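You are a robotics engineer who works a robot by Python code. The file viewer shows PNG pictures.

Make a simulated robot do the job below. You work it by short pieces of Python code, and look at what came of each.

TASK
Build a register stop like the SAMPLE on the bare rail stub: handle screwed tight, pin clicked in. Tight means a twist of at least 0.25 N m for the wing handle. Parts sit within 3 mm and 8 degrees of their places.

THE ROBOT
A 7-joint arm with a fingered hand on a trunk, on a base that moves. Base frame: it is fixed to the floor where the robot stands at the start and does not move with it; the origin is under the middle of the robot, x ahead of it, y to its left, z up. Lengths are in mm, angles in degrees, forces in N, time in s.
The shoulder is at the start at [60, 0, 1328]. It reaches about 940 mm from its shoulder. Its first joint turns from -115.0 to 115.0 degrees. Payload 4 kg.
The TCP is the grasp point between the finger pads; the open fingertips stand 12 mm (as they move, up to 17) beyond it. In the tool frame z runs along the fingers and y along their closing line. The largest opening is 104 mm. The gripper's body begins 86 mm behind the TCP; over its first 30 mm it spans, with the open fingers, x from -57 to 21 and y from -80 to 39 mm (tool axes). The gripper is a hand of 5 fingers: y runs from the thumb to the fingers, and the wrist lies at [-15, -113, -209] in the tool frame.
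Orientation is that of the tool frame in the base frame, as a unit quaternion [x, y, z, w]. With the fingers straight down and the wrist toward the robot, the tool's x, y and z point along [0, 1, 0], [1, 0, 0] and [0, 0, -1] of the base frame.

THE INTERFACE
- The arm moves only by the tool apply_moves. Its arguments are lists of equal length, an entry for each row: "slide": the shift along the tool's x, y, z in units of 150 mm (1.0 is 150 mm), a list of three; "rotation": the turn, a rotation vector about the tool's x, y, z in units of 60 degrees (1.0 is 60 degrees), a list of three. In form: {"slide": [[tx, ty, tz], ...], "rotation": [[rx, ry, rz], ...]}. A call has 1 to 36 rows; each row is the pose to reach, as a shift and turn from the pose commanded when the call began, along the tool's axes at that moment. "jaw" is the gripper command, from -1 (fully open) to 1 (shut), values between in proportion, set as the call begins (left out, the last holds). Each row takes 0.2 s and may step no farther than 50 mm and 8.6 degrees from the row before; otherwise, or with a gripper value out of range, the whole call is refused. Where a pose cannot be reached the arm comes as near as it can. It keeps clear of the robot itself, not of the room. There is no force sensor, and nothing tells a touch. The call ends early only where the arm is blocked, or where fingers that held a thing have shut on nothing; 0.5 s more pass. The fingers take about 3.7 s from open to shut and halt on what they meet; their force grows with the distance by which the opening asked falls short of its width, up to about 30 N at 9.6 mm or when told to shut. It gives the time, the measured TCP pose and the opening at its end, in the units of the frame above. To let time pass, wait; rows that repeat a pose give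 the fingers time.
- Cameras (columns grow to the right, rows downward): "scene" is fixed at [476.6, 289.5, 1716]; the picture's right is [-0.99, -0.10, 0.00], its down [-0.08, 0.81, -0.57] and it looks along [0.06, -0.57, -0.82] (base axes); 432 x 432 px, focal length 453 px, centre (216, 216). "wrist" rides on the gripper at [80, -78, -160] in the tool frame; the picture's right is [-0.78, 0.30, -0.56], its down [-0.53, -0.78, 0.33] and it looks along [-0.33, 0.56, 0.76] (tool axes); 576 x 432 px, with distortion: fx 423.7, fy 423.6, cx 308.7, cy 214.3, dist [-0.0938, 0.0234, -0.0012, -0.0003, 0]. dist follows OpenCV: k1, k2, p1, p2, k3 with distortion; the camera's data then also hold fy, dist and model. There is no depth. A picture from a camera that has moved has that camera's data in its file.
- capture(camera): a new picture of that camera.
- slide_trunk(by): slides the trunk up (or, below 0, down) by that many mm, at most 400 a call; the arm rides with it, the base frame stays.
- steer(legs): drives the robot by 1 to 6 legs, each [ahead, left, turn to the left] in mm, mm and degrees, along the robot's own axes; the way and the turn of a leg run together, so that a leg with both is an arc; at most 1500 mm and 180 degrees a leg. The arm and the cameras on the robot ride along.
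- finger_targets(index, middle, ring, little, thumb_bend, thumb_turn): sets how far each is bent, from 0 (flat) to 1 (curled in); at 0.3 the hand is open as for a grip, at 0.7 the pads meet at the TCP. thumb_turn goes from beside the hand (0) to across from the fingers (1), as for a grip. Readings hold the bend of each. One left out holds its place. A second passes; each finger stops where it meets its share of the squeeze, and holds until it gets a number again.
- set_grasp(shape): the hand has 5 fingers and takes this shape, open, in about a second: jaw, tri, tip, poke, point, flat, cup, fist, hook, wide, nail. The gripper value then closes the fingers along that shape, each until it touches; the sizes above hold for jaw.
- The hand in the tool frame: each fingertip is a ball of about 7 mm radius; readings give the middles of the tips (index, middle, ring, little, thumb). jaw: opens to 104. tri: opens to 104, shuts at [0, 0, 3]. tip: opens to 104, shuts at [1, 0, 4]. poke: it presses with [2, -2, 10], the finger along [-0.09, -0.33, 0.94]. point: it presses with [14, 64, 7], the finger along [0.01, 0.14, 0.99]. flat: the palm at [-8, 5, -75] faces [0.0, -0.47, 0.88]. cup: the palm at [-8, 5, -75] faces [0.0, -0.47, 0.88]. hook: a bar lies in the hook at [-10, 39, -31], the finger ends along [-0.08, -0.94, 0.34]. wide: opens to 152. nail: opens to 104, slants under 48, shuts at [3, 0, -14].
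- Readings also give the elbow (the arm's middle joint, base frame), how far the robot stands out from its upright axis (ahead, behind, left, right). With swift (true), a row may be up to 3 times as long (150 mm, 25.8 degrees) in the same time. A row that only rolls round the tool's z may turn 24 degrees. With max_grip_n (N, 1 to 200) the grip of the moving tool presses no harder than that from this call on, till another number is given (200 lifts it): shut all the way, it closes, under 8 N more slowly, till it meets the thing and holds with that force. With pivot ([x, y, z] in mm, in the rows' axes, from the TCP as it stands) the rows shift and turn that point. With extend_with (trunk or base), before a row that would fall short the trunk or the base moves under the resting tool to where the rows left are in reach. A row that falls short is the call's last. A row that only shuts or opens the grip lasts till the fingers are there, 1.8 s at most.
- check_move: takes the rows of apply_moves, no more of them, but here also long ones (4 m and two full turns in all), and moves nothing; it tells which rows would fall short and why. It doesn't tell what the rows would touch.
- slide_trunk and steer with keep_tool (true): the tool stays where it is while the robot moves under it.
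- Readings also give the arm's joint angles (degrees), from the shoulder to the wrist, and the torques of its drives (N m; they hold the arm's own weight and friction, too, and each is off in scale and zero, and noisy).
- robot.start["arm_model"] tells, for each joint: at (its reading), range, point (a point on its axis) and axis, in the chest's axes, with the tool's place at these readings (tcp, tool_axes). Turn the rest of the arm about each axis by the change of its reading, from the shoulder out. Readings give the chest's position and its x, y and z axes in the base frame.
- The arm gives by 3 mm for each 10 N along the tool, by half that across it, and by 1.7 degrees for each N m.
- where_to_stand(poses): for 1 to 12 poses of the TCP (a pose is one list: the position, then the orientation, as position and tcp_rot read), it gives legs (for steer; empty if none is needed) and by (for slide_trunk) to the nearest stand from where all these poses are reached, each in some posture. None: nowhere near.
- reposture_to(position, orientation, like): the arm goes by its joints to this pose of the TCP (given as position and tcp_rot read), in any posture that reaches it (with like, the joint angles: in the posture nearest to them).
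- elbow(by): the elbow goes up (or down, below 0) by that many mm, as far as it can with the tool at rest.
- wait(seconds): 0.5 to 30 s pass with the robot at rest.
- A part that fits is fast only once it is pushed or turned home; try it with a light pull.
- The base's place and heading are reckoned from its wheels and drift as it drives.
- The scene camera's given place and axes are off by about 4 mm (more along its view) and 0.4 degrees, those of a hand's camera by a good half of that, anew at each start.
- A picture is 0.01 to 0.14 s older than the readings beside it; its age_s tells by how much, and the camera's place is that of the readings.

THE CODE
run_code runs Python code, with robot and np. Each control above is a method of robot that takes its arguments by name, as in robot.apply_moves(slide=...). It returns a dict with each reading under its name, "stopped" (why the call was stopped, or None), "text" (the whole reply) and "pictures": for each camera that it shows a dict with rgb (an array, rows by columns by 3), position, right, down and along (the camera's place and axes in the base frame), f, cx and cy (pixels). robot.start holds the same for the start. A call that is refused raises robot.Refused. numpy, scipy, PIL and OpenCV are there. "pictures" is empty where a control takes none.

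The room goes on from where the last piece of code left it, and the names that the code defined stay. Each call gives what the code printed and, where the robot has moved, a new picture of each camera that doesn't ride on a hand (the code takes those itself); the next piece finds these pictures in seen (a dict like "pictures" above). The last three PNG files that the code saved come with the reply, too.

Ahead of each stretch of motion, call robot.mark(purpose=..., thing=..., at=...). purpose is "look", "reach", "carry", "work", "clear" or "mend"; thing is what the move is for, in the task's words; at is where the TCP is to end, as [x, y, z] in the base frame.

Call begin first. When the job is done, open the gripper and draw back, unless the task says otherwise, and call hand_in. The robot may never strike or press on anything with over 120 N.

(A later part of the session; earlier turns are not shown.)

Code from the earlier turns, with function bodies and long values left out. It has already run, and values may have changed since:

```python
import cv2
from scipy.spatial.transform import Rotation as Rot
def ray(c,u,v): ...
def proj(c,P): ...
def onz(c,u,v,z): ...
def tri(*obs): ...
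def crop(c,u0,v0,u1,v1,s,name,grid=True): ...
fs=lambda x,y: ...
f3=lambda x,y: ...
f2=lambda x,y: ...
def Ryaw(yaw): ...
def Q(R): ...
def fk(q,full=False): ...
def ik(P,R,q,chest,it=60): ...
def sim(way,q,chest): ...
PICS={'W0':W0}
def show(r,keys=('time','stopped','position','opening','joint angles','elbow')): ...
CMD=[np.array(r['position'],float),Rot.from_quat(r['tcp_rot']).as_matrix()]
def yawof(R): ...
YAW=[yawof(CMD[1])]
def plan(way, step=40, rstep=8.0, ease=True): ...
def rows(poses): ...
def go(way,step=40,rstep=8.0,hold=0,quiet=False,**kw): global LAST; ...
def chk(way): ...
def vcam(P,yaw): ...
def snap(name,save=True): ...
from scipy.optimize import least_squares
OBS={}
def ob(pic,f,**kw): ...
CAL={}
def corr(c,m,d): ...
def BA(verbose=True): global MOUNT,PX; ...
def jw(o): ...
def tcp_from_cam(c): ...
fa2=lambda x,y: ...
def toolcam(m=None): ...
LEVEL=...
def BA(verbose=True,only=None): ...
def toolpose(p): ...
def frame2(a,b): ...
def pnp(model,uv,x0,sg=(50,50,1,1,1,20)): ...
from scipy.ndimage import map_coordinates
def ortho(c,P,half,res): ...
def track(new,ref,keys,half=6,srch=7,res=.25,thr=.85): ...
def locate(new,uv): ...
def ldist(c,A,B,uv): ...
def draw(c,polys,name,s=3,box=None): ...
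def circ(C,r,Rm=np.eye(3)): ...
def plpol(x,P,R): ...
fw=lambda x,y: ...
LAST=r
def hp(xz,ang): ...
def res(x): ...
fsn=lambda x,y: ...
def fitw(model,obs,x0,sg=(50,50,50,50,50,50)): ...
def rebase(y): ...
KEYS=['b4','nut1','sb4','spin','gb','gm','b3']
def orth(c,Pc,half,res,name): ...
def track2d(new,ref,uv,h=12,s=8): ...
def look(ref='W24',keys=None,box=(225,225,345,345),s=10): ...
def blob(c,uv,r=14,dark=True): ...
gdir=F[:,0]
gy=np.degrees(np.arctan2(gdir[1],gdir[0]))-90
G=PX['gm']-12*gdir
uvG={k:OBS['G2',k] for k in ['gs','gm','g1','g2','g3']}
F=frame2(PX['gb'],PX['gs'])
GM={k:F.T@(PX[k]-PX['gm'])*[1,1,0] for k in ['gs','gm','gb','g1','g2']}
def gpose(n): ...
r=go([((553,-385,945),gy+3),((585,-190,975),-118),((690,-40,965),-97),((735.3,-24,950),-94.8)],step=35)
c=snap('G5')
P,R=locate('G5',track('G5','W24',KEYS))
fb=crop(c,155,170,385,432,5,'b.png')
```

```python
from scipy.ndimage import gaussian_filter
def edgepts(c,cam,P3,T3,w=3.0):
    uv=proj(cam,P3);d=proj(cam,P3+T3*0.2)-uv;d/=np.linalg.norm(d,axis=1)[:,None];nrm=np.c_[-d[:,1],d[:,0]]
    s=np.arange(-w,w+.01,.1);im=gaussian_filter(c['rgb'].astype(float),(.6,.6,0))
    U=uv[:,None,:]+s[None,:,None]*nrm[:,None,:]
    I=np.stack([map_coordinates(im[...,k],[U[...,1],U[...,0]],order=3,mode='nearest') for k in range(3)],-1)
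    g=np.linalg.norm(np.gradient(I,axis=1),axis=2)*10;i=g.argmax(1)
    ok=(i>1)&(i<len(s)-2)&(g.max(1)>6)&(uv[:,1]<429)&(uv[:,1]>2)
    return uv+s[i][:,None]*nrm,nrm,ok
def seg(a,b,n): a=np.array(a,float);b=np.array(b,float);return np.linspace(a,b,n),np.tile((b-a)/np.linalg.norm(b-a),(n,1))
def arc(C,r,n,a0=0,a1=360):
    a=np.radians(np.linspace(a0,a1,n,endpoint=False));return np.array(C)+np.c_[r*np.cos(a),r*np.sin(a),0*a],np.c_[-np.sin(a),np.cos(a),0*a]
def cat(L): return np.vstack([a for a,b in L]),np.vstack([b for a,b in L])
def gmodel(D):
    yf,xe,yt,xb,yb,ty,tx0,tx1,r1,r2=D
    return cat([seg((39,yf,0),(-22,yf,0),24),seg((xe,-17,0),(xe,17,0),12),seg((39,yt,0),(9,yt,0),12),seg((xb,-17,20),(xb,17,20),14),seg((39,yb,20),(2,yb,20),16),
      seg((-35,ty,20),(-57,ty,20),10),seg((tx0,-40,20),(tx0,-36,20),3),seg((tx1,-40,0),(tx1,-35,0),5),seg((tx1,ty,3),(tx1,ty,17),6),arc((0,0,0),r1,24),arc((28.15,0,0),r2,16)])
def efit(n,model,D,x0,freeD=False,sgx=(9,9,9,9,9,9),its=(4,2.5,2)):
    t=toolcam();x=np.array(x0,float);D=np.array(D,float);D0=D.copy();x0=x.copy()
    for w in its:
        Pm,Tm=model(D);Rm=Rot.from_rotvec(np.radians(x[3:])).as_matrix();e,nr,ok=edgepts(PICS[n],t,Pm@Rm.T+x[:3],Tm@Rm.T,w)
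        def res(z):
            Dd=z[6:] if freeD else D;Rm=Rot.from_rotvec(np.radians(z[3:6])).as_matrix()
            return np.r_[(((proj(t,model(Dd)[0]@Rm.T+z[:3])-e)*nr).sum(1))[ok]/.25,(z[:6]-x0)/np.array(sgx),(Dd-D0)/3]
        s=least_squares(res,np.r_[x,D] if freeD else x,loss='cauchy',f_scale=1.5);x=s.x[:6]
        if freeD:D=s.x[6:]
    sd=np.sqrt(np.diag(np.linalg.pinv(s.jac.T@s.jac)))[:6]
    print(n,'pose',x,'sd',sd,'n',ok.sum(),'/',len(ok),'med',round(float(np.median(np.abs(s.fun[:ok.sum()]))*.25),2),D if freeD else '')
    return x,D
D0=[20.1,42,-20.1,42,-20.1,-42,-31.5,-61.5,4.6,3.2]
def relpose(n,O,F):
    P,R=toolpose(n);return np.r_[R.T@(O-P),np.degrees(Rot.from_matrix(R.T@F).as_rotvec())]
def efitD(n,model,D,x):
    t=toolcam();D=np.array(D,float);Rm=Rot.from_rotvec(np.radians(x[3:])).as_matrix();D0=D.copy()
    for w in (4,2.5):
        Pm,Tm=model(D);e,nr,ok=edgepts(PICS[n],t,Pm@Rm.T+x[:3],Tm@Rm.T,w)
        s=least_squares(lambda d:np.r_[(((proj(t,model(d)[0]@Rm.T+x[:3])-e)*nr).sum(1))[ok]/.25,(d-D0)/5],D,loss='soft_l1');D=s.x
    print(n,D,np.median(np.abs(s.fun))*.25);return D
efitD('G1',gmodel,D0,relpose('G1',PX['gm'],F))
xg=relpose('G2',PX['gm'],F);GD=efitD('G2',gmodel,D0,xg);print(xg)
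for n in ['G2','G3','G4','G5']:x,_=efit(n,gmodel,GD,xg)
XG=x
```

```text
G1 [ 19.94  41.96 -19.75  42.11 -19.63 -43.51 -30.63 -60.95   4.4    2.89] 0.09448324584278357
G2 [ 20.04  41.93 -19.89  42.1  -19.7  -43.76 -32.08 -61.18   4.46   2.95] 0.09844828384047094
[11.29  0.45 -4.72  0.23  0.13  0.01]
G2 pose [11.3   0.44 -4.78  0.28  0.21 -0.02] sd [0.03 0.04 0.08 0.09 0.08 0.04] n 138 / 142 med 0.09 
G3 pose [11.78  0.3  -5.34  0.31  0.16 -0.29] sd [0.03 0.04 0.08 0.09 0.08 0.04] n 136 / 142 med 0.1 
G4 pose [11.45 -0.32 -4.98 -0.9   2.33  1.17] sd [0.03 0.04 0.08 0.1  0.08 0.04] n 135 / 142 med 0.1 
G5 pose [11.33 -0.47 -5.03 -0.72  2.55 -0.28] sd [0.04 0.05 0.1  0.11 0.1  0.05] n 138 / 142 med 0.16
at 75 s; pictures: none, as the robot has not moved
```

```python
STUD=PX['stud'].copy();FR=frame2(PX['stud'],PX['dow']);print(yawof(FR))
def objpose(P,R,x):
    Rm=Rot.from_rotvec(np.radians(x[3:6])).as_matrix();return P+R@x[:3],R@Rm
def servo(P,R,x,pt,target,Rdes=None,gain=1):
    O,Ro=objpose(P,R,x);cur=O+Ro@np.array(pt,float)
    dR=np.eye(3) if Rdes is None else Rdes@Ro.T
    Pn=np.array(target)+dR@(P-cur)
    Rc=dR@CMD[1];y=yawof(Rc);y+=360*round((YAW[0]-y)/360)
    return (CMD[0]+(Pn-P)*[gain,gain,1],y,np.degrees(Rot.from_matrix(Ryaw(y).T@Rc).as_rotvec()))
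def gstate(ref='W24'):
    global XG
    n,P,R,f=look(ref,box=(155,170,385,432),s=4);XG,_=efit(n,gmodel,GD,XG);O,Ro=objpose(P,R,XG)
    print('hole bottom - stud',O+Ro@[0,0,20]-STUD,'small - dowel',O+Ro@[28.1,0,20]-PX['dow'],'rot',np.degrees(Rot.from_matrix(FR.T@Ro).as_rotvec()))
    return P,R
w_=servo(P,R,XG,(0,0,20),STUD+[0,0,1.5],FR,gain=0.6);print(w_)
r=go([w_],step=4)
P,R=gstate()
```

```text
-95.00091342722475
(array([735.75, -24.53, 942.58]), np.float64(-95.4443583706372), array([ 0.64, -2.74, -0.02]))
{'time': 75.7, 'stopped': None, 'position': [735.6, -25.2, 942.9], 'opening': 33.7, 'joint angles': [15.6, 67.4, 46.8, 68.6, 105.3, -90.1, -45.5], 'elbow': [478.6, -87.5, 1315.7]} yaw -95.4 z-tilt [-2.82  0.94]
  meas-cmd [-0.15 -0.67  0.32] tq [-0.35, -18.87, 7.25, -8.85, -0.58, -0.79, 0.03]
loc W34 [736.01 -23.99 942.84] yaw -95.5 tilt [-2.81  0.91] -cmd [0.26 0.54 0.26] {'b4': 0.1, 'nut1': 0.1, 'sb4': 0.1, 'spin': 0.0}
W34 pose [11.16 -0.69 -4.74 -0.49  2.61 -0.6 ] sd [0.04 0.05 0.1  0.11 0.11 0.05] n 138 / 142 med 0.19 
hole bottom - stud [0.71 0.73 2.02] small - dowel [ 0.77  0.78 31.24] rot [ 0.16 -0.27 -0.12]
at 76 s; pictures: scene, a.png
```

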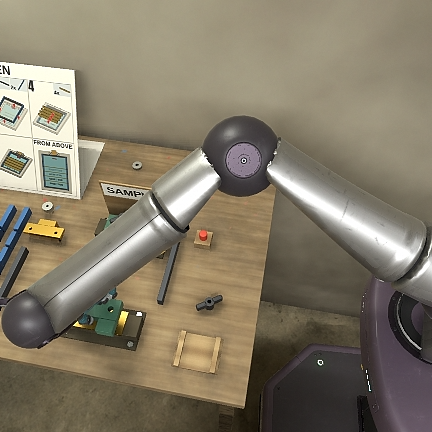

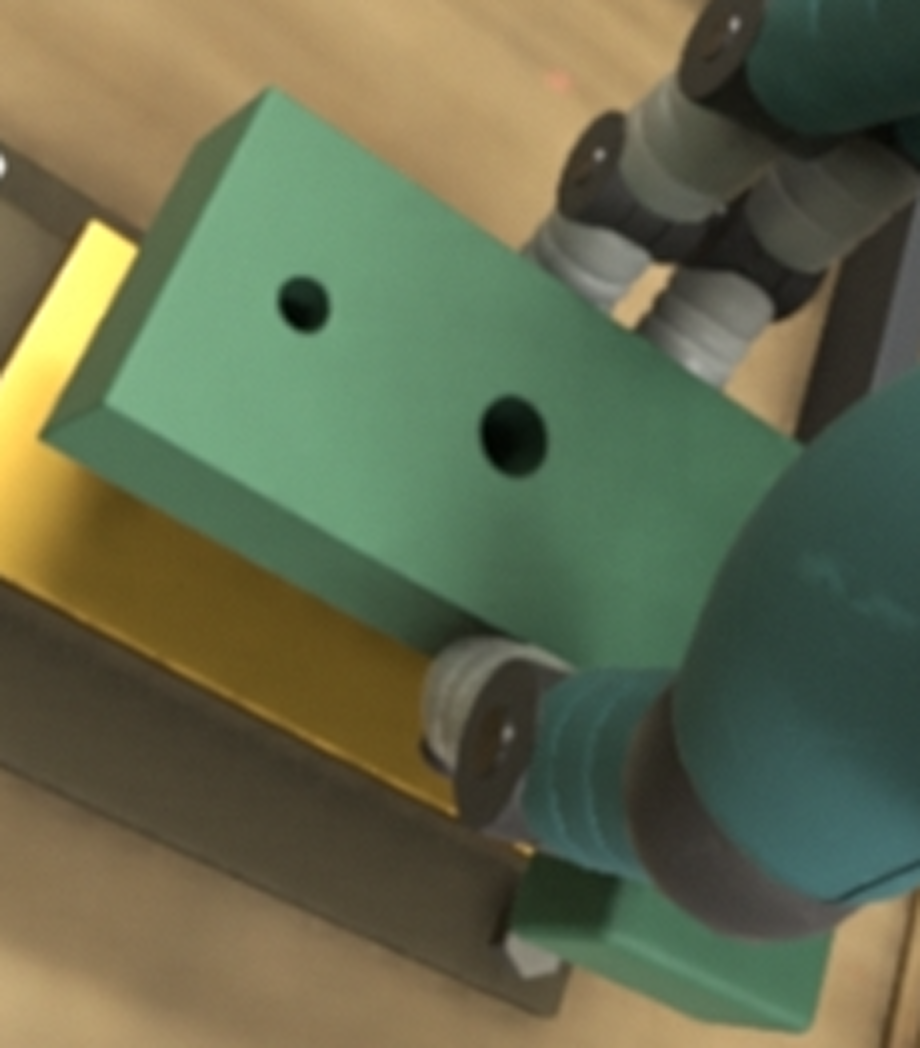

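```python
a=servo(P,R,XG,(0,0,20),STUD+[0,0,1]);b=servo(P,R,XG,(0,0,20),STUD+[0,0,-3])
r=go([a,b],step=2)
P,R=gstate()
```

```text
{'time': 77.0, 'stopped': None, 'position': [735.9, -24.8, 937.7], 'opening': 33.7, 'joint angles': [15.5, 68.0, 46.6, 68.5, 105.0, -89.7, -45.4], 'elbow': [480.1, -85.9, 1311.1]} yaw -95.4 z-tilt [-2.82  0.94]
  meas-cmd [0.86 0.46 0.14] tq [0.29, -19.11, 7.17, -8.8, -0.78, -0.59, 0.07]
loc W35 [735.87 -24.39 937.14] yaw -95.48 tilt [-2.82  0.8 ] -cmd [ 0.83  0.86 -0.42] {'b4': 0.0, 'nut1': 0.0, 'sb4': 0.0, 'spin': 0.0}
W35 pose [11.14 -0.71 -4.6  -0.45  2.1  -0.6 ] sd [0.03 0.04 0.1  0.11 0.1  0.05] n 140 / 142 med 0.19 
hole bottom - stud [ 0.37  0.36 -3.82] small - dowel [ 0.43  0.42 25.14] rot [ 0.09 -0.78 -0.13]
at 77 s; pictures: scene, a.png
```

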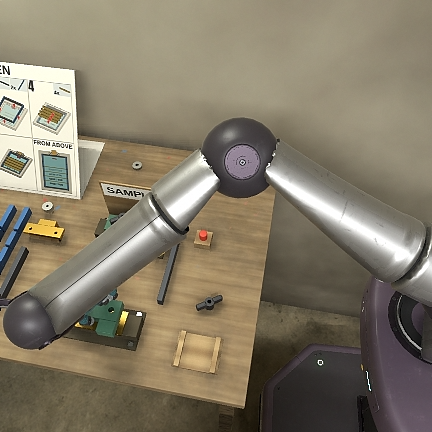

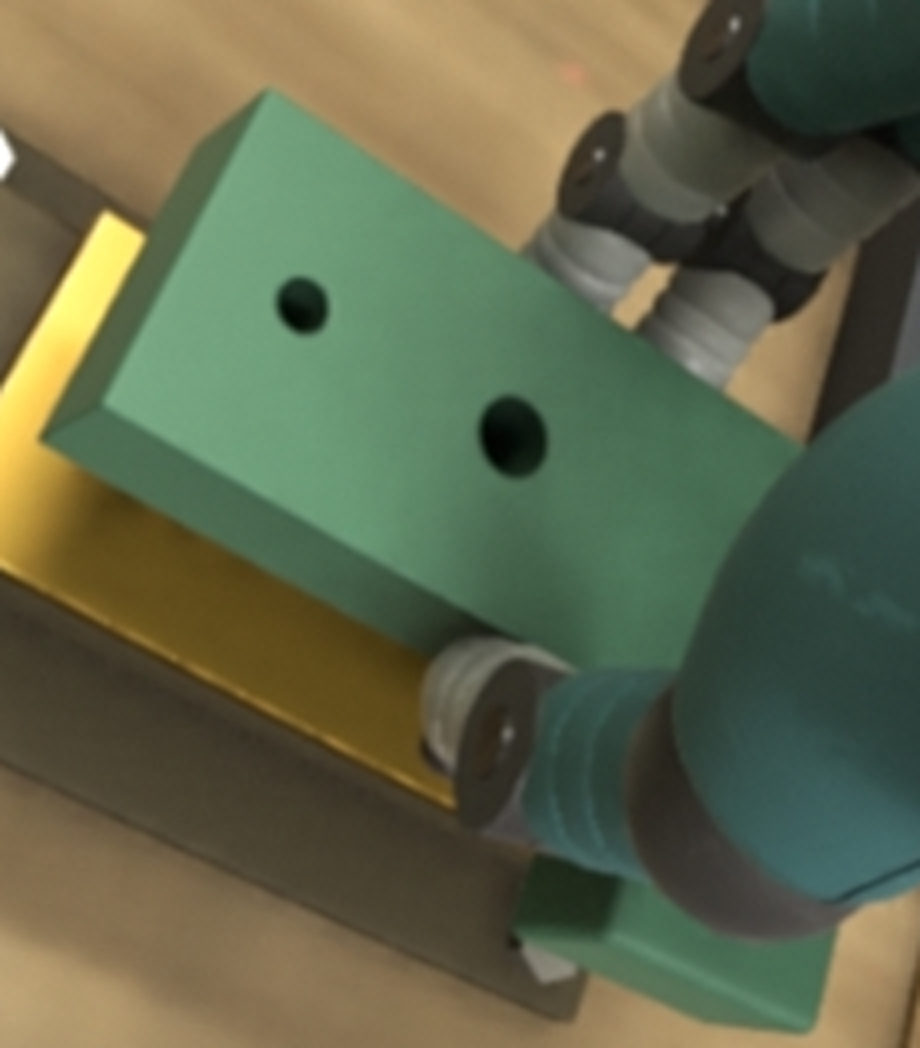

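```python
r=go([servo(P,R,XG,(0,0,20),STUD+[0,0,-12],gain=.6)],step=4)
P,R=gstate()
if XG[2]>-5.8 and abs(XG[4]-2.3)<1.8:
    r=go([servo(P,R,XG,(0,0,20),STUD+[0,0,-28],FR,gain=.6)],step=5)
    P,R=gstate('W30')
```

```text
{'time': 78.1, 'stopped': None, 'position': [736.0, -24.2, 931.9], 'opening': 32.6, 'joint angles': [15.3, 68.6, 46.4, 68.6, 104.8, -89.3, -44.8], 'elbow': [482.6, -88.9, 1305.1]} yaw -95.4 z-tilt [-2.83  0.82]
  meas-cmd [1.19 1.27 2.52] tq [-0.82, -18.76, 7.25, -8.7, -0.68, -0.52, 0.11]
loc W36 [735.04 -23.45 930.29] yaw -95.5 tilt [-2.78  0.79] -cmd [0.22 2.02 0.91] {'b4': 0.1, 'nut1': 0.0, 'sb4': 0.0, 'spin': 0.1}
W36 pose [11.27 -0.15 -4.33 -0.85  4.53  0.52] sd [0.04 0.05 0.11 0.11 0.12 0.06] n 139 / 142 med 0.19 
hole bottom - stud [  0.44   0.5  -10.93] small - dowel [ 0.44  0.01 19.24] rot [-0.36  1.68  1.  ]
at 78 s; pictures: scene, a.png
```

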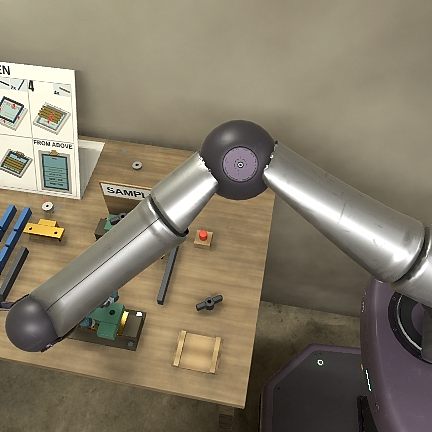

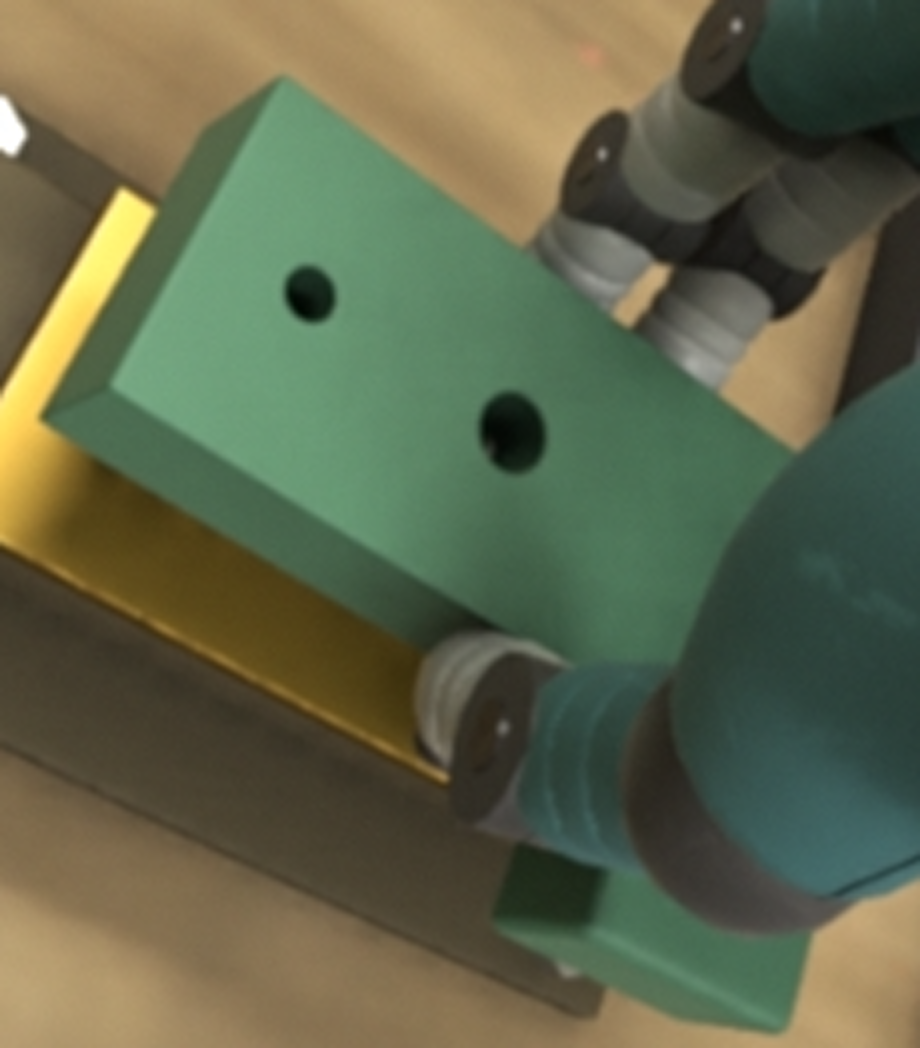

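```python
XGm=XG*0.5+0.5*np.array([11.14,-0.71,-4.6,-0.45,2.1,-0.6])
a=servo(P,R,XGm,(0,0,20),STUD+[0.2,0.2,-12],FR);b=servo(P,R,XGm,(0,0,20),STUD+[0.2,0.2,-20],FR)
r=go([a,b],step=4)
P,R=gstate()
if XG[2]>-5.8 and abs(XG[4]-3.3)<2.5:
    r=go([servo(P,R,XG,(0,0,20),STUD+[0.2,0.2,-28],FR,gain=.6)],step=4)
    P,R=gstate('W30')
```

```text
{'time': 79.3, 'stopped': None, 'position': [734.5, -25.2, 923.0], 'opening': 33.5, 'joint angles': [15.2, 69.6, 46.1, 67.8, 104.6, -88.9, -45.7], 'elbow': [486.7, -87.9, 1300.6]} yaw -94.96 z-tilt [-3.5   1.18]
  meas-cmd [-0.64  1.11  2.72] tq [-0.74, -19.07, 7.43, -9.6, -0.89, -0.33, 0.14]
loc W37 [735.56 -24.49 922.23] yaw -95.0 tilt [-3.46  1.03] -cmd [0.42 1.82 1.95] {'b4': 0.0, 'nut1': 0.0, 'sb4': 0.1, 'spin': 0.1}
W37 pose [10.48 -1.11 -3.75 -2.66  6.07 -0.82] sd [0.06 0.06 0.14 0.13 0.15 0.07] n 130 / 142 med 0.19 
hole bottom - stud [  0.53   0.02 -19.64] small - dowel [ 0.6   0.48 10.95] rot [-1.9   2.54 -0.89]
at 79 s; pictures: scene, a.png
```

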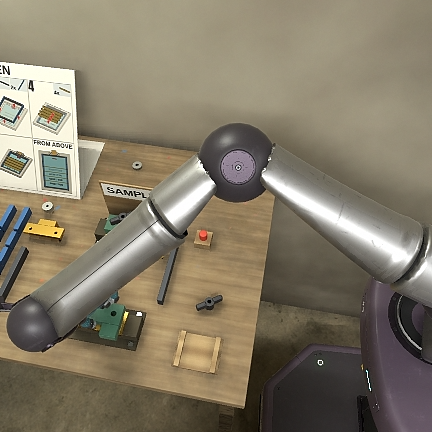

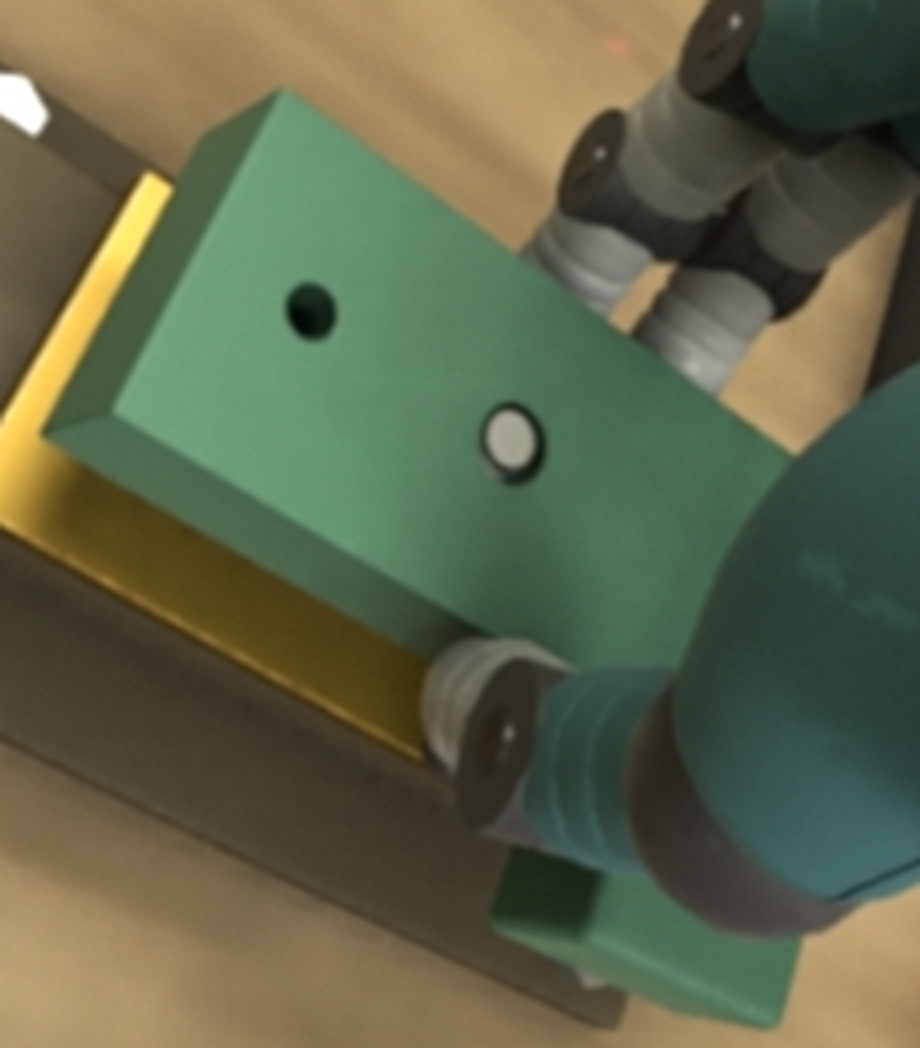

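```python
a=servo(P,R,XG,(0,0,10),STUD+[0.1,0.2,-11],FR);b=servo(P,R,XG,(0,0,10),STUD+[0.1,0.2,-17.5],FR)
r=go([a,b],step=4,rstep=2)
P,R=gstate('W30');print(r['fingertips'])
```

```text
{'time': 80.8, 'stopped': None, 'position': [736.0, -25.6, 914.8], 'opening': 33.9, 'joint angles': [15.4, 71.3, 46.6, 65.0, 106.2, -89.7, -48.3], 'elbow': [485.2, -88.3, 1289.0]} yaw -95.88 z-tilt [-5.8   3.15]
  meas-cmd [0.58 0.99 1.91] tq [0.43, -19.74, 7.35, -8.57, -0.78, -0.37, 0.1]
loc W38 [735.92 -24.39 914.6 ] yaw -96.01 tilt [-5.73  3.24] -cmd [0.51 2.2  1.71] {'b4': 0.1, 'nut1': 0.1, 'sb4': 0.1, 'spin': 0.2}
W38 pose [10.75 -0.6  -3.7  -2.52  6.34 -0.  ] sd [0.06 0.06 0.14 0.13 0.14 0.07] n 132 / 142 med 0.28 
hole bottom - stud [  0.51   0.08 -27.82] small - dowel [ 0.52 -0.36  1.67] rot [0.12 0.3  0.88]
[[10.5, 23.7, 3.6], [-8.5, 23.9, 3.7], [-24.9, -5.2, -64.4], [-36.8, -5.3, -70.4], [0.6, -25.6, 3.3]]
at 81 s; pictures: scene, a.png
```

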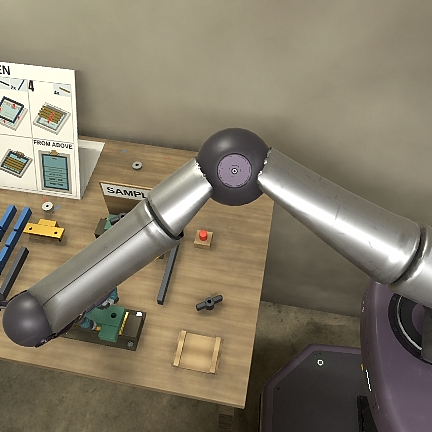

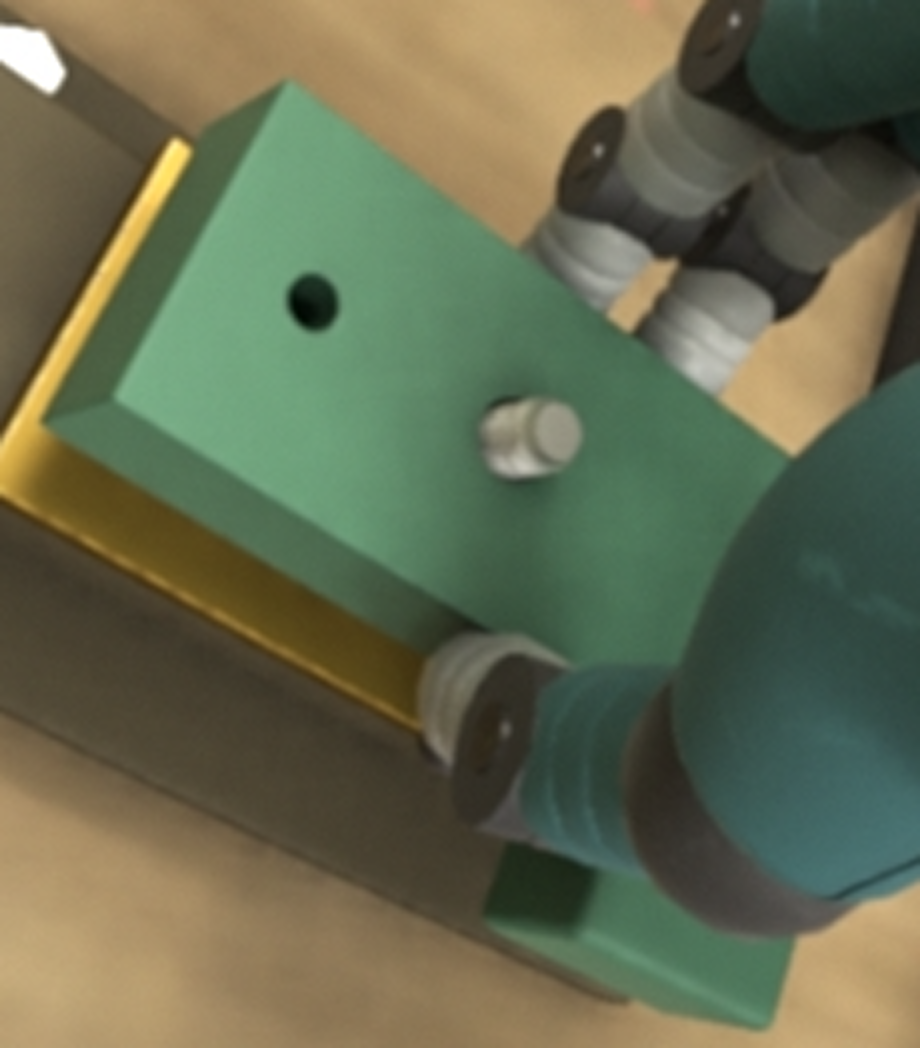

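```python
r=go([servo(P,R,XG,(0,0,20),STUD+[0.2,0.0,-34],FR)],step=3)
P,R=gstate('W30')
if abs(XG[4]-6.3)<2.5 and XG[2]>-5:
    r=go([servo(P,R,XG,(0,0,20),STUD+[0.2,0.0,-41.0],gain=.5)],step=3)
    P,R=gstate('W30')
```

```text
{'time': 81.8, 'stopped': None, 'position': [733.1, -26.9, 909.6], 'opening': 33.9, 'joint angles': [15.6, 71.6, 46.4, 65.5, 105.7, -89.0, -48.6], 'elbow': [486.9, -89.1, 1291.6]} yaw -94.96 z-tilt [-5.83  3.  ]
  meas-cmd [-2.09 -0.09  2.83] tq [0.97, -19.66, 6.04, -8.56, -0.87, -0.57, 0.09]
loc W39 [735.15 -25.52 909.47] yaw -95.27 tilt [-5.84  3.08] -cmd [-0.05  1.29  2.7 ] {'b4': 0.1, 'nut1': 0.1, 'sb4': 0.1, 'spin': 0.1}
W39 pose [10.38 -0.87 -4.3  -2.51  9.22 -0.32] sd [0.07 0.06 0.14 0.13 0.14 0.08] n 139 / 142 med 0.25 
hole bottom - stud [  0.44  -0.75 -32.3 ] small - dowel [ 0.46 -0.7  -1.42] rot [ 0.05  3.12 -0.11]
at 82 s; pictures: scene, a.png
```

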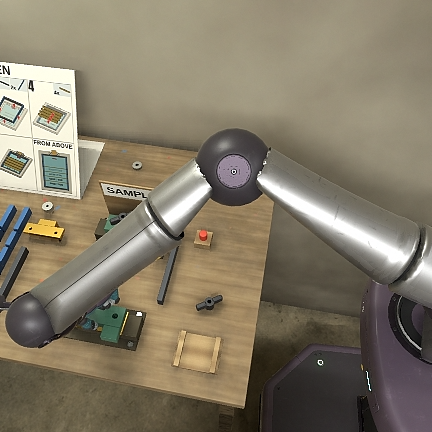

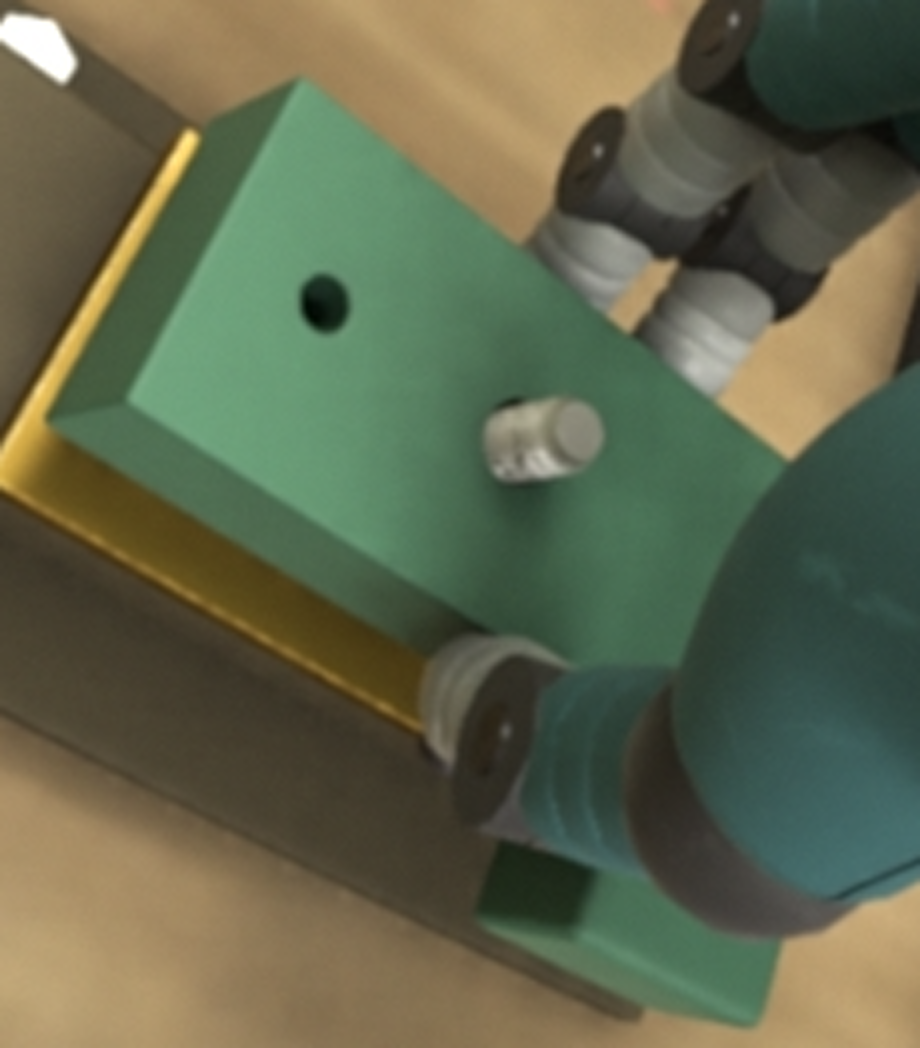

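```python
DOW=PX['dow']
a=servo(P,R,XG,(28.1,0,20),DOW+[-0.1,0.2,-1.5],FR);b=servo(P,R,XG,(28.1,0,20),DOW+[-0.1,0.2,-4],FR)
r=go([a,b],step=2,rstep=1.5)
P,R=gstate('W30');print(r['fingertips'])
```

```text
{'time': 82.9, 'stopped': None, 'position': [733.2, -26.9, 909.1], 'opening': 33.9, 'joint angles': [14.6, 73.0, 46.4, 62.1, 106.7, -91.4, -52.1], 'elbow': [489.8, -85.4, 1281.7]} yaw -95.14 z-tilt [-8.66  3.23]
  meas-cmd [-2.33 -1.    2.75] tq [-0.23, -18.46, 6.51, -8.64, -0.61, -0.38, 0.04]
loc W40 [735.16 -25.48 908.75] yaw -95.19 tilt [-8.82  3.26] -cmd [-0.37  0.42  2.41] {'b4': 0.1, 'nut1': 0.1, 'sb4': 0.1, 'spin': 0.1}
W40 pose [ 9.9  -0.82 -5.01 -1.98 13.16 -0.42] sd [0.07 0.06 0.14 0.11 0.12 0.07] n 135 / 142 med 0.2 
hole bottom - stud [  0.57  -0.58 -32.78] small - dowel [ 0.57 -0.44 -1.45] rot [ 0.54  4.06 -0.3 ]
[[10.5, 23.7, 3.6], [-8.5, 23.9, 3.7], [-24.9, -5.2, -64.4], [-36.8, -5.3, -70.4], [-1.2, -25.8, 3.2]]
at 83 s; pictures: scene, a.png
```

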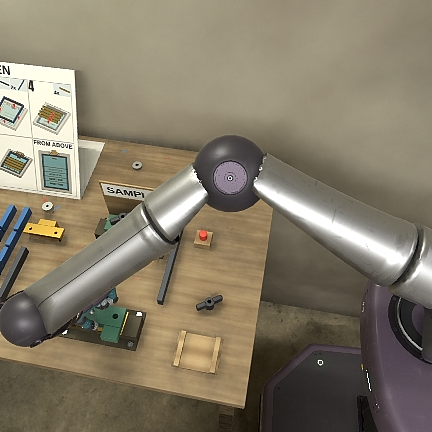

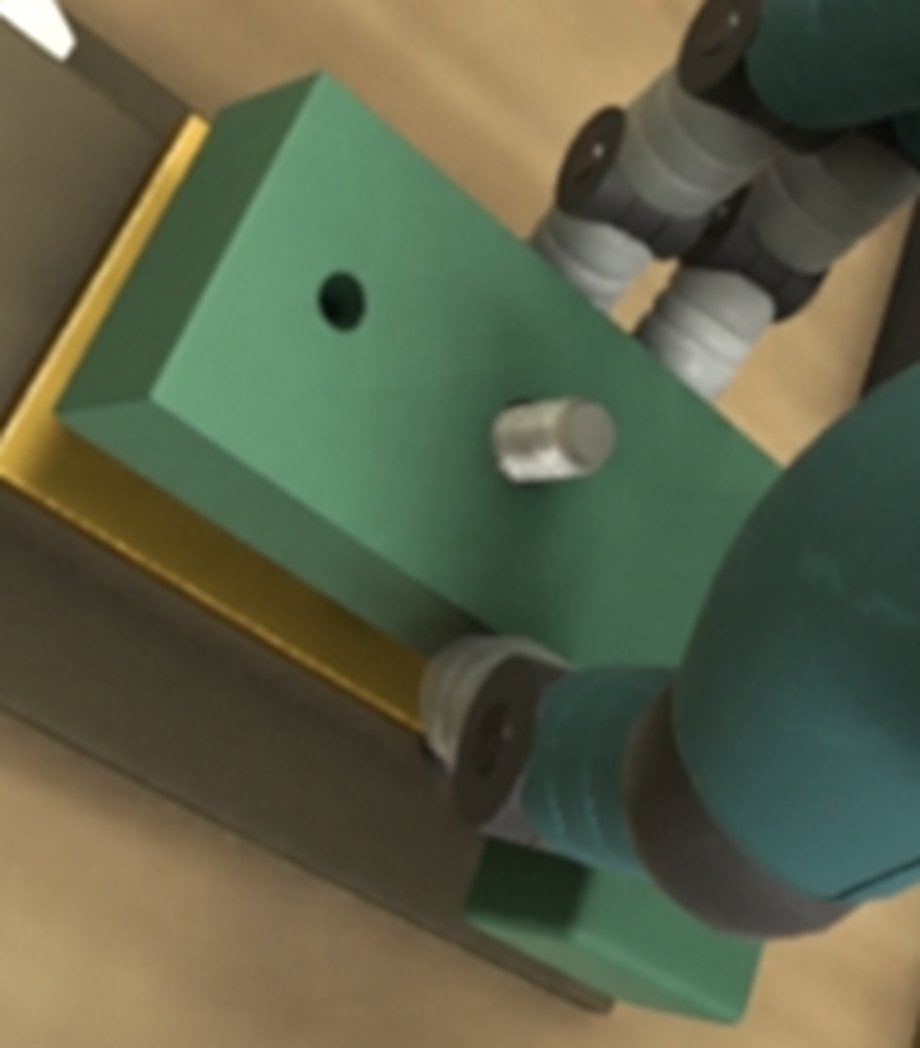

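```python
Rh=Rot.from_rotvec(FR[:,1]*np.radians(1.0)).as_matrix()@FR
a=servo(P,R,XG,(28.1,0,20),DOW+[-0.2,0.1,0.2],Rh);a=(a[0]+[0,0,0.7],a[1],a[2])
r=go([a],step=2.5,rstep=2)
P,R=gstate('W30');print(r['fingertips'])
```

```text
{'time': 84.0, 'stopped': None, 'position': [735.1, -23.9, 913.9], 'opening': 32.8, 'joint angles': [13.1, 74.1, 46.2, 58.1, 107.9, -95.1, -55.3], 'elbow': [494.3, -75.4, 1274.3]} yaw -95.7 z-tilt [-11.96   2.75]
  meas-cmd [-0.52  1.17  3.09] tq [-0.44, -19.62, 6.3, -8.75, -0.53, -0.93, -0.01]
loc W41 [735.36 -24.36 913.7 ] yaw -95.75 tilt [-11.95   2.91] -cmd [-0.26  0.72  2.88] {'b4': 0.0, 'nut1': 0.0, 'sb4': 0.1, 'spin': 0.1}
W41 pose [10.64 -0.04 -3.79 -1.6  10.68  1.38] sd [0.07 0.07 0.16 0.13 0.16 0.1 ] n 138 / 142 med 0.3 
hole bottom - stud [ -0.65  -0.31 -29.86] small - dowel [-0.7  -1.25 -1.3 ] rot [ 0.01 -1.61  1.92]
[[9.1, 24.0, 4.1], [-8.5, 23.9, 3.7], [-24.9, -5.2, -64.4], [-36.8, -5.3, -70.4], [0.7, -25.8, 2.4]]
at 84 s; pictures: scene, a.png
```

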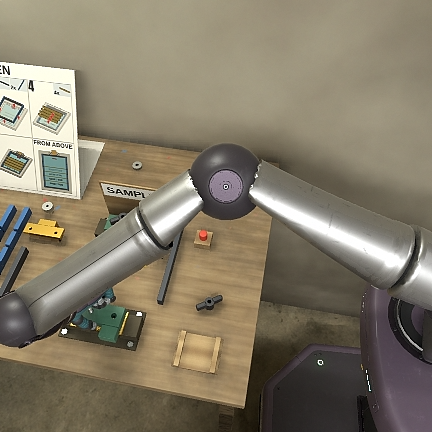

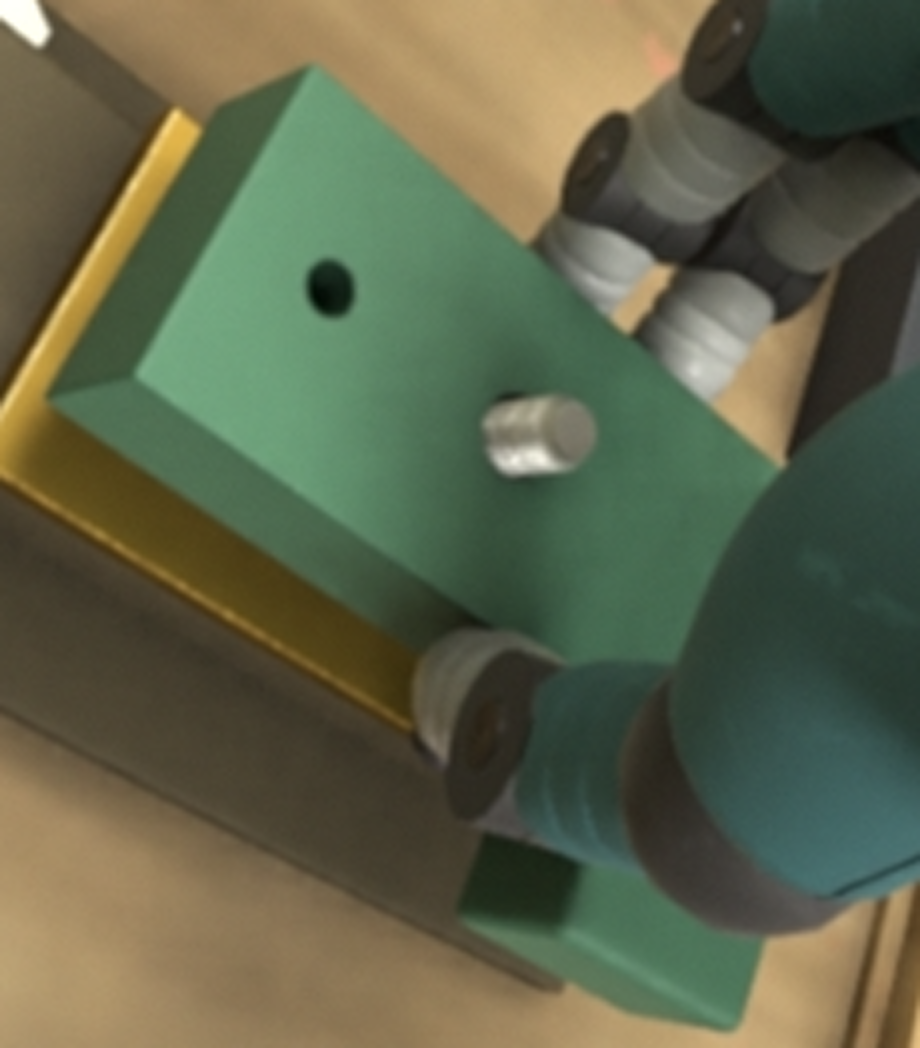

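```python
O,Ro=objpose(P,R,XG);Rd=Rot.from_rotvec([0,0,np.radians(1.9)]).as_matrix()@Ro
a=servo(P,R,XG,(28.1,0,20),DOW+[-0.3,0.0,-1.6],Rd);b=(a[0]+[0,0,-1.2],a[1],a[2])
r=go([a,b],step=1.5,rstep=1)
P,R=gstate('W30');print(r['fingertips'])
```

```text
{'time': 85.0, 'stopped': None, 'position': [736.1, -24.2, 912.8], 'opening': 33.9, 'joint angles': [13.2, 74.0, 46.2, 58.7, 107.3, -94.4, -56.5], 'elbow': [494.9, -78.7, 1274.9]} yaw -93.91 z-tilt [-12.22   2.79]
  meas-cmd [0.21 0.9  3.49] tq [-0.43, -19.75, 6.93, -8.01, -0.62, -0.73, -0.03]
loc W42 [735.42 -23.74 911.9 ] yaw -94.04 tilt [-12.25   2.78] -cmd [-0.47  1.36  2.59] {'b4': 0.1, 'nut1': 0.1, 'sb4': 0.1, 'spin': 0.2}
W42 pose [10.44 -0.12 -4.35 -1.72 13.33  1.24] sd [0.05 0.06 0.15 0.12 0.13 0.05] n 124 / 142 med 0.2 
hole bottom - stud [  0.21   0.66 -31.12] small - dowel [ 0.26  0.61 -1.38] rot [0.12 0.8  0.1 ]
[[9.1, 24.0, 4.1], [-7.4, 24.0, 4.3], [-24.9, -5.2, -64.4], [-36.8, -5.3, -70.4], [0.7, -25.8, 2.4]]
at 85 s; pictures: scene, a.png
```

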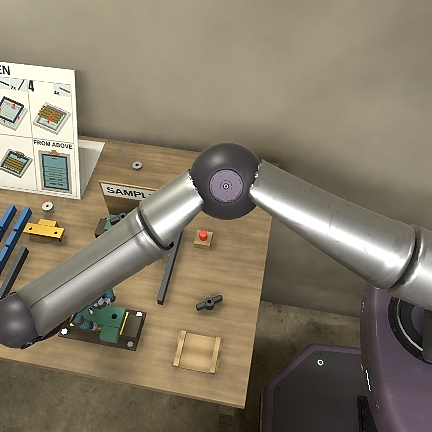

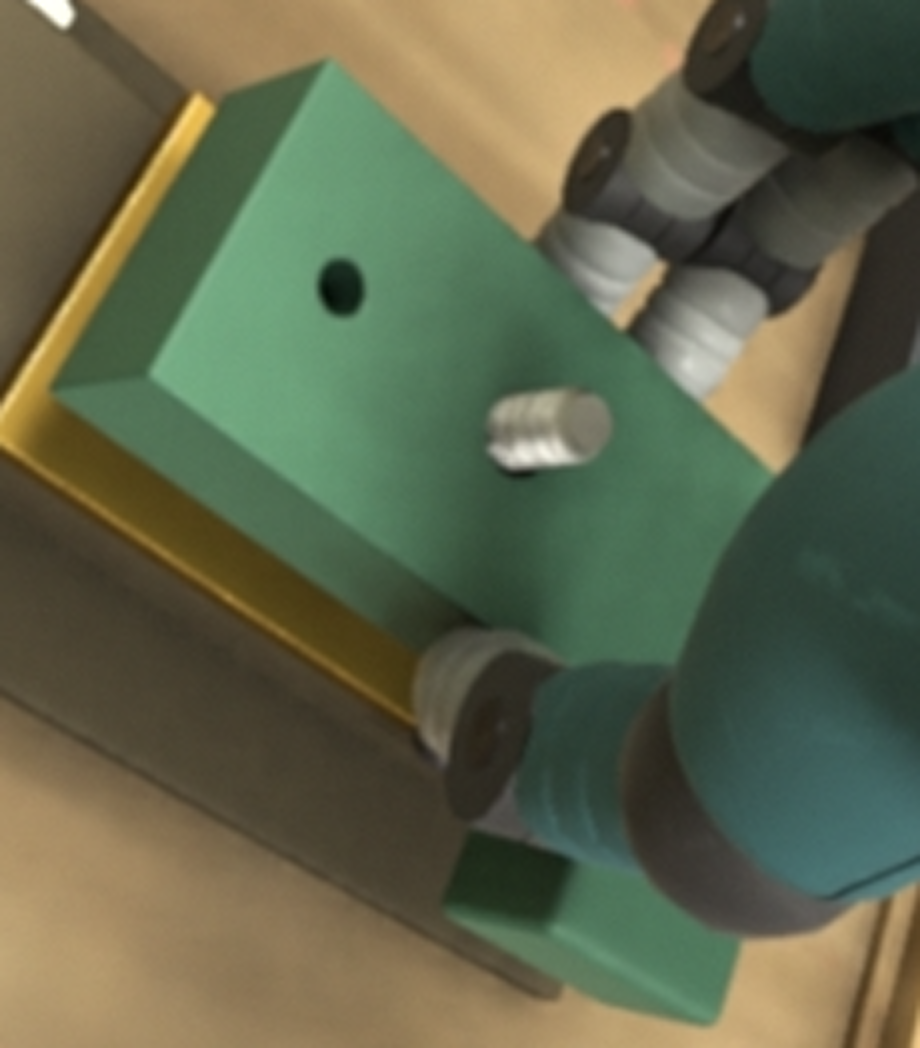

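```python
def cur(d,dy=0):
    y=YAW[0];return (CMD[0]+np.array(d,float),y+dy,np.degrees(Rot.from_matrix(Ryaw(y).T@CMD[1]).as_rotvec()))
def gorows(way,quiet=False,**kw):
    global LAST
    ps=[(np.array(w_[0],float),Ryaw(w_[1])@Rot.from_rotvec(np.radians(w_[2] if len(w_)>2 else np.zeros(3))).as_matrix(),w_[1]) for w_ in way]
    sl,ro=rows(ps);r=robot.apply_moves(slide=sl,rotation=ro,**kw);LAST=r
    if r['stopped']:
        print('STOPPED',r['text']);CMD[0]=np.array(r['position'],float);CMD[1]=Rot.from_quat(r['tcp_rot']).as_matrix()
        y=yawof(CMD[1]);YAW[0]=y+360*round(((YAW[0]+ps[-1][2])/2-y)/360)
    else: CMD[0],CMD[1],YAW[0]=ps[-1]
    if not quiet: show(r);print('  meas-cmd',np.array(r['position'])-CMD[0],'tq',r['joint torques'])
    return r
r=gorows([cur(d) for d in [(-.3,-.4,0),(-.5,-.8,0),(-1.0,-.6,0),(-.9,-1.1,0),(-.3,-1.4,0),(0.1,-1.0,0),(-.3,-.6,-.2)]])
P,R=gstate('W30');print(r['fingertips'])
```

```text
{'time': 86.6, 'stopped': None, 'position': [736.3, -24.5, 911.6], 'opening': 33.8, 'joint angles': [13.2, 74.2, 46.1, 58.3, 107.2, -94.3, -56.8], 'elbow': [492.5, -77.8, 1273.1]} yaw -93.91 z-tilt [-12.22   2.79]
  meas-cmd [0.71 1.2  2.49] tq [-0.37, -19.54, 6.53, -9.74, -0.83, -0.3, 0.1]
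loc W43 [736.19 -24.87 910.98] yaw -93.95 tilt [-12.21   2.74] -cmd [0.59 0.83 1.87] {'b4': 0.1, 'nut1': 0.1, 'sb4': 0.0, 'spin': 0.1}
W43 pose [ 9.26 -0.02 -4.   -1.59 14.18  0.24] sd [0.06 0.06 0.13 0.11 0.12 0.07] n 136 / 142 med 0.25 
hole bottom - stud [  0.07  -0.41 -32.1 ] small - dowel [ 0.15  0.05 -1.92] rot [ 0.34  1.71 -0.96]
[[9.1, 24.0, 4.1], [-9.4, 24.1, 4.5], [-24.9, -5.2, -64.4], [-36.8, -5.3, -70.4], [-0.8, -25.4, 3.2]]
at 87 s; pictures: scene, a.png
```

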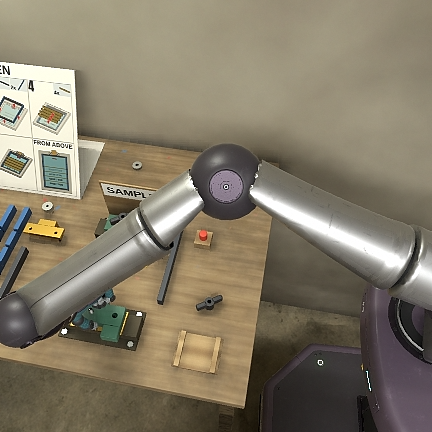

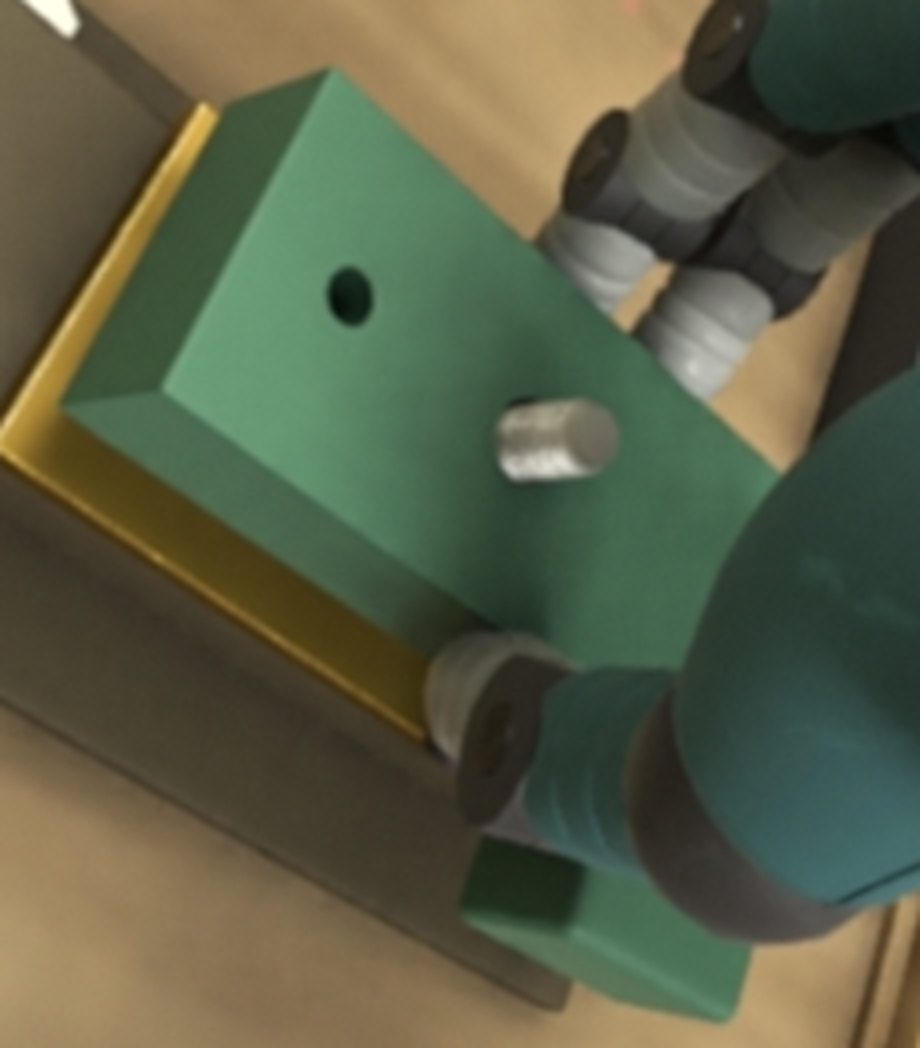

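```python
r=gorows([cur(d) for d in [(-1.2,.1,0),(-1.3,.1,-1.5),(-1.3,.1,-3.5)]])
P,R=gstate('W30');print(r['fingertips'])
O,Ro=objpose(P,R,XG)
if (O+Ro@[28.1,0,20]-DOW)[2]<-3.5:
    dz=(STUD[2]-40.8)-(O+Ro@[0,0,20])[2]
    r=go([cur((0,0,dz))],step=3);P,R=gstate('W30')
```

```text
{'time': 87.6, 'stopped': None, 'position': [735.4, -24.7, 907.1], 'opening': 33.8, 'joint angles': [13.3, 74.3, 46.1, 58.9, 107.1, -93.9, -56.2], 'elbow': [492.5, -77.8, 1273.1]} yaw -93.9 z-tilt [-12.23   2.67]
  meas-cmd [1.11 0.9  1.49] tq [-0.67, -19.3, 6.76, -8.02, -0.4, -0.9, -0.04]
loc W44 [734.83 -24.31 907.65] yaw -93.97 tilt [-12.22   2.82] -cmd [0.54 1.29 2.04] {'b4': 0.1, 'nut1': 0.1, 'sb4': 0.2, 'spin': 0.1}
W44 pose [10.4  -0.04 -4.28 -1.42 13.93  0.83] sd [0.06 0.06 0.13 0.1  0.11 0.07] n 134 / 142 med 0.21 
hole bottom - stud [ -0.2    0.15 -35.41] small - dowel [-0.14  0.3  -5.36] rot [ 0.53  1.43 -0.33]
[[9.1, 24.0, 4.1], [-9.4, 24.1, 4.5], [-24.9, -5.2, -64.4], [-36.8, -5.3, -70.4], [0.4, -25.4, 2.6]]
{'time': 88.3, 'stopped': None, 'position': [735.0, -24.7, 903.6], 'opening': 34.0, 'joint angles': [13.1, 74.9, 45.9, 58.6, 106.9, -93.7, -56.0], 'elbow': [495.1, -77.6, 1268.4]} yaw -94.01 z-tilt [-12.22   2.69]
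  meas-cmd [0.71 0.9  3.38] tq [-1.04, -18.07, 6.14, -7.05, -0.23, -0.69, 0.01]
loc W45 [734.67 -23.88 902.67] yaw -93.96 tilt [-12.18   2.69] -cmd [0.38 1.72 2.45] {'b4': 0.1, 'nut1': 0.1, 'sb4': 0.0, 'spin': 0.0}
W45 pose [11.03 -0.21 -4.66 -1.56 13.34  0.99] sd [0.04 0.06 0.12 0.09 0.09 0.06] n 130 / 142 med 0.2 
hole bottom - stud [  0.14   0.61 -40.15] small - dowel [  0.2    0.71 -10.37] rot [ 0.24  0.88 -0.21]
at 88 s; pictures: scene, a.png
```

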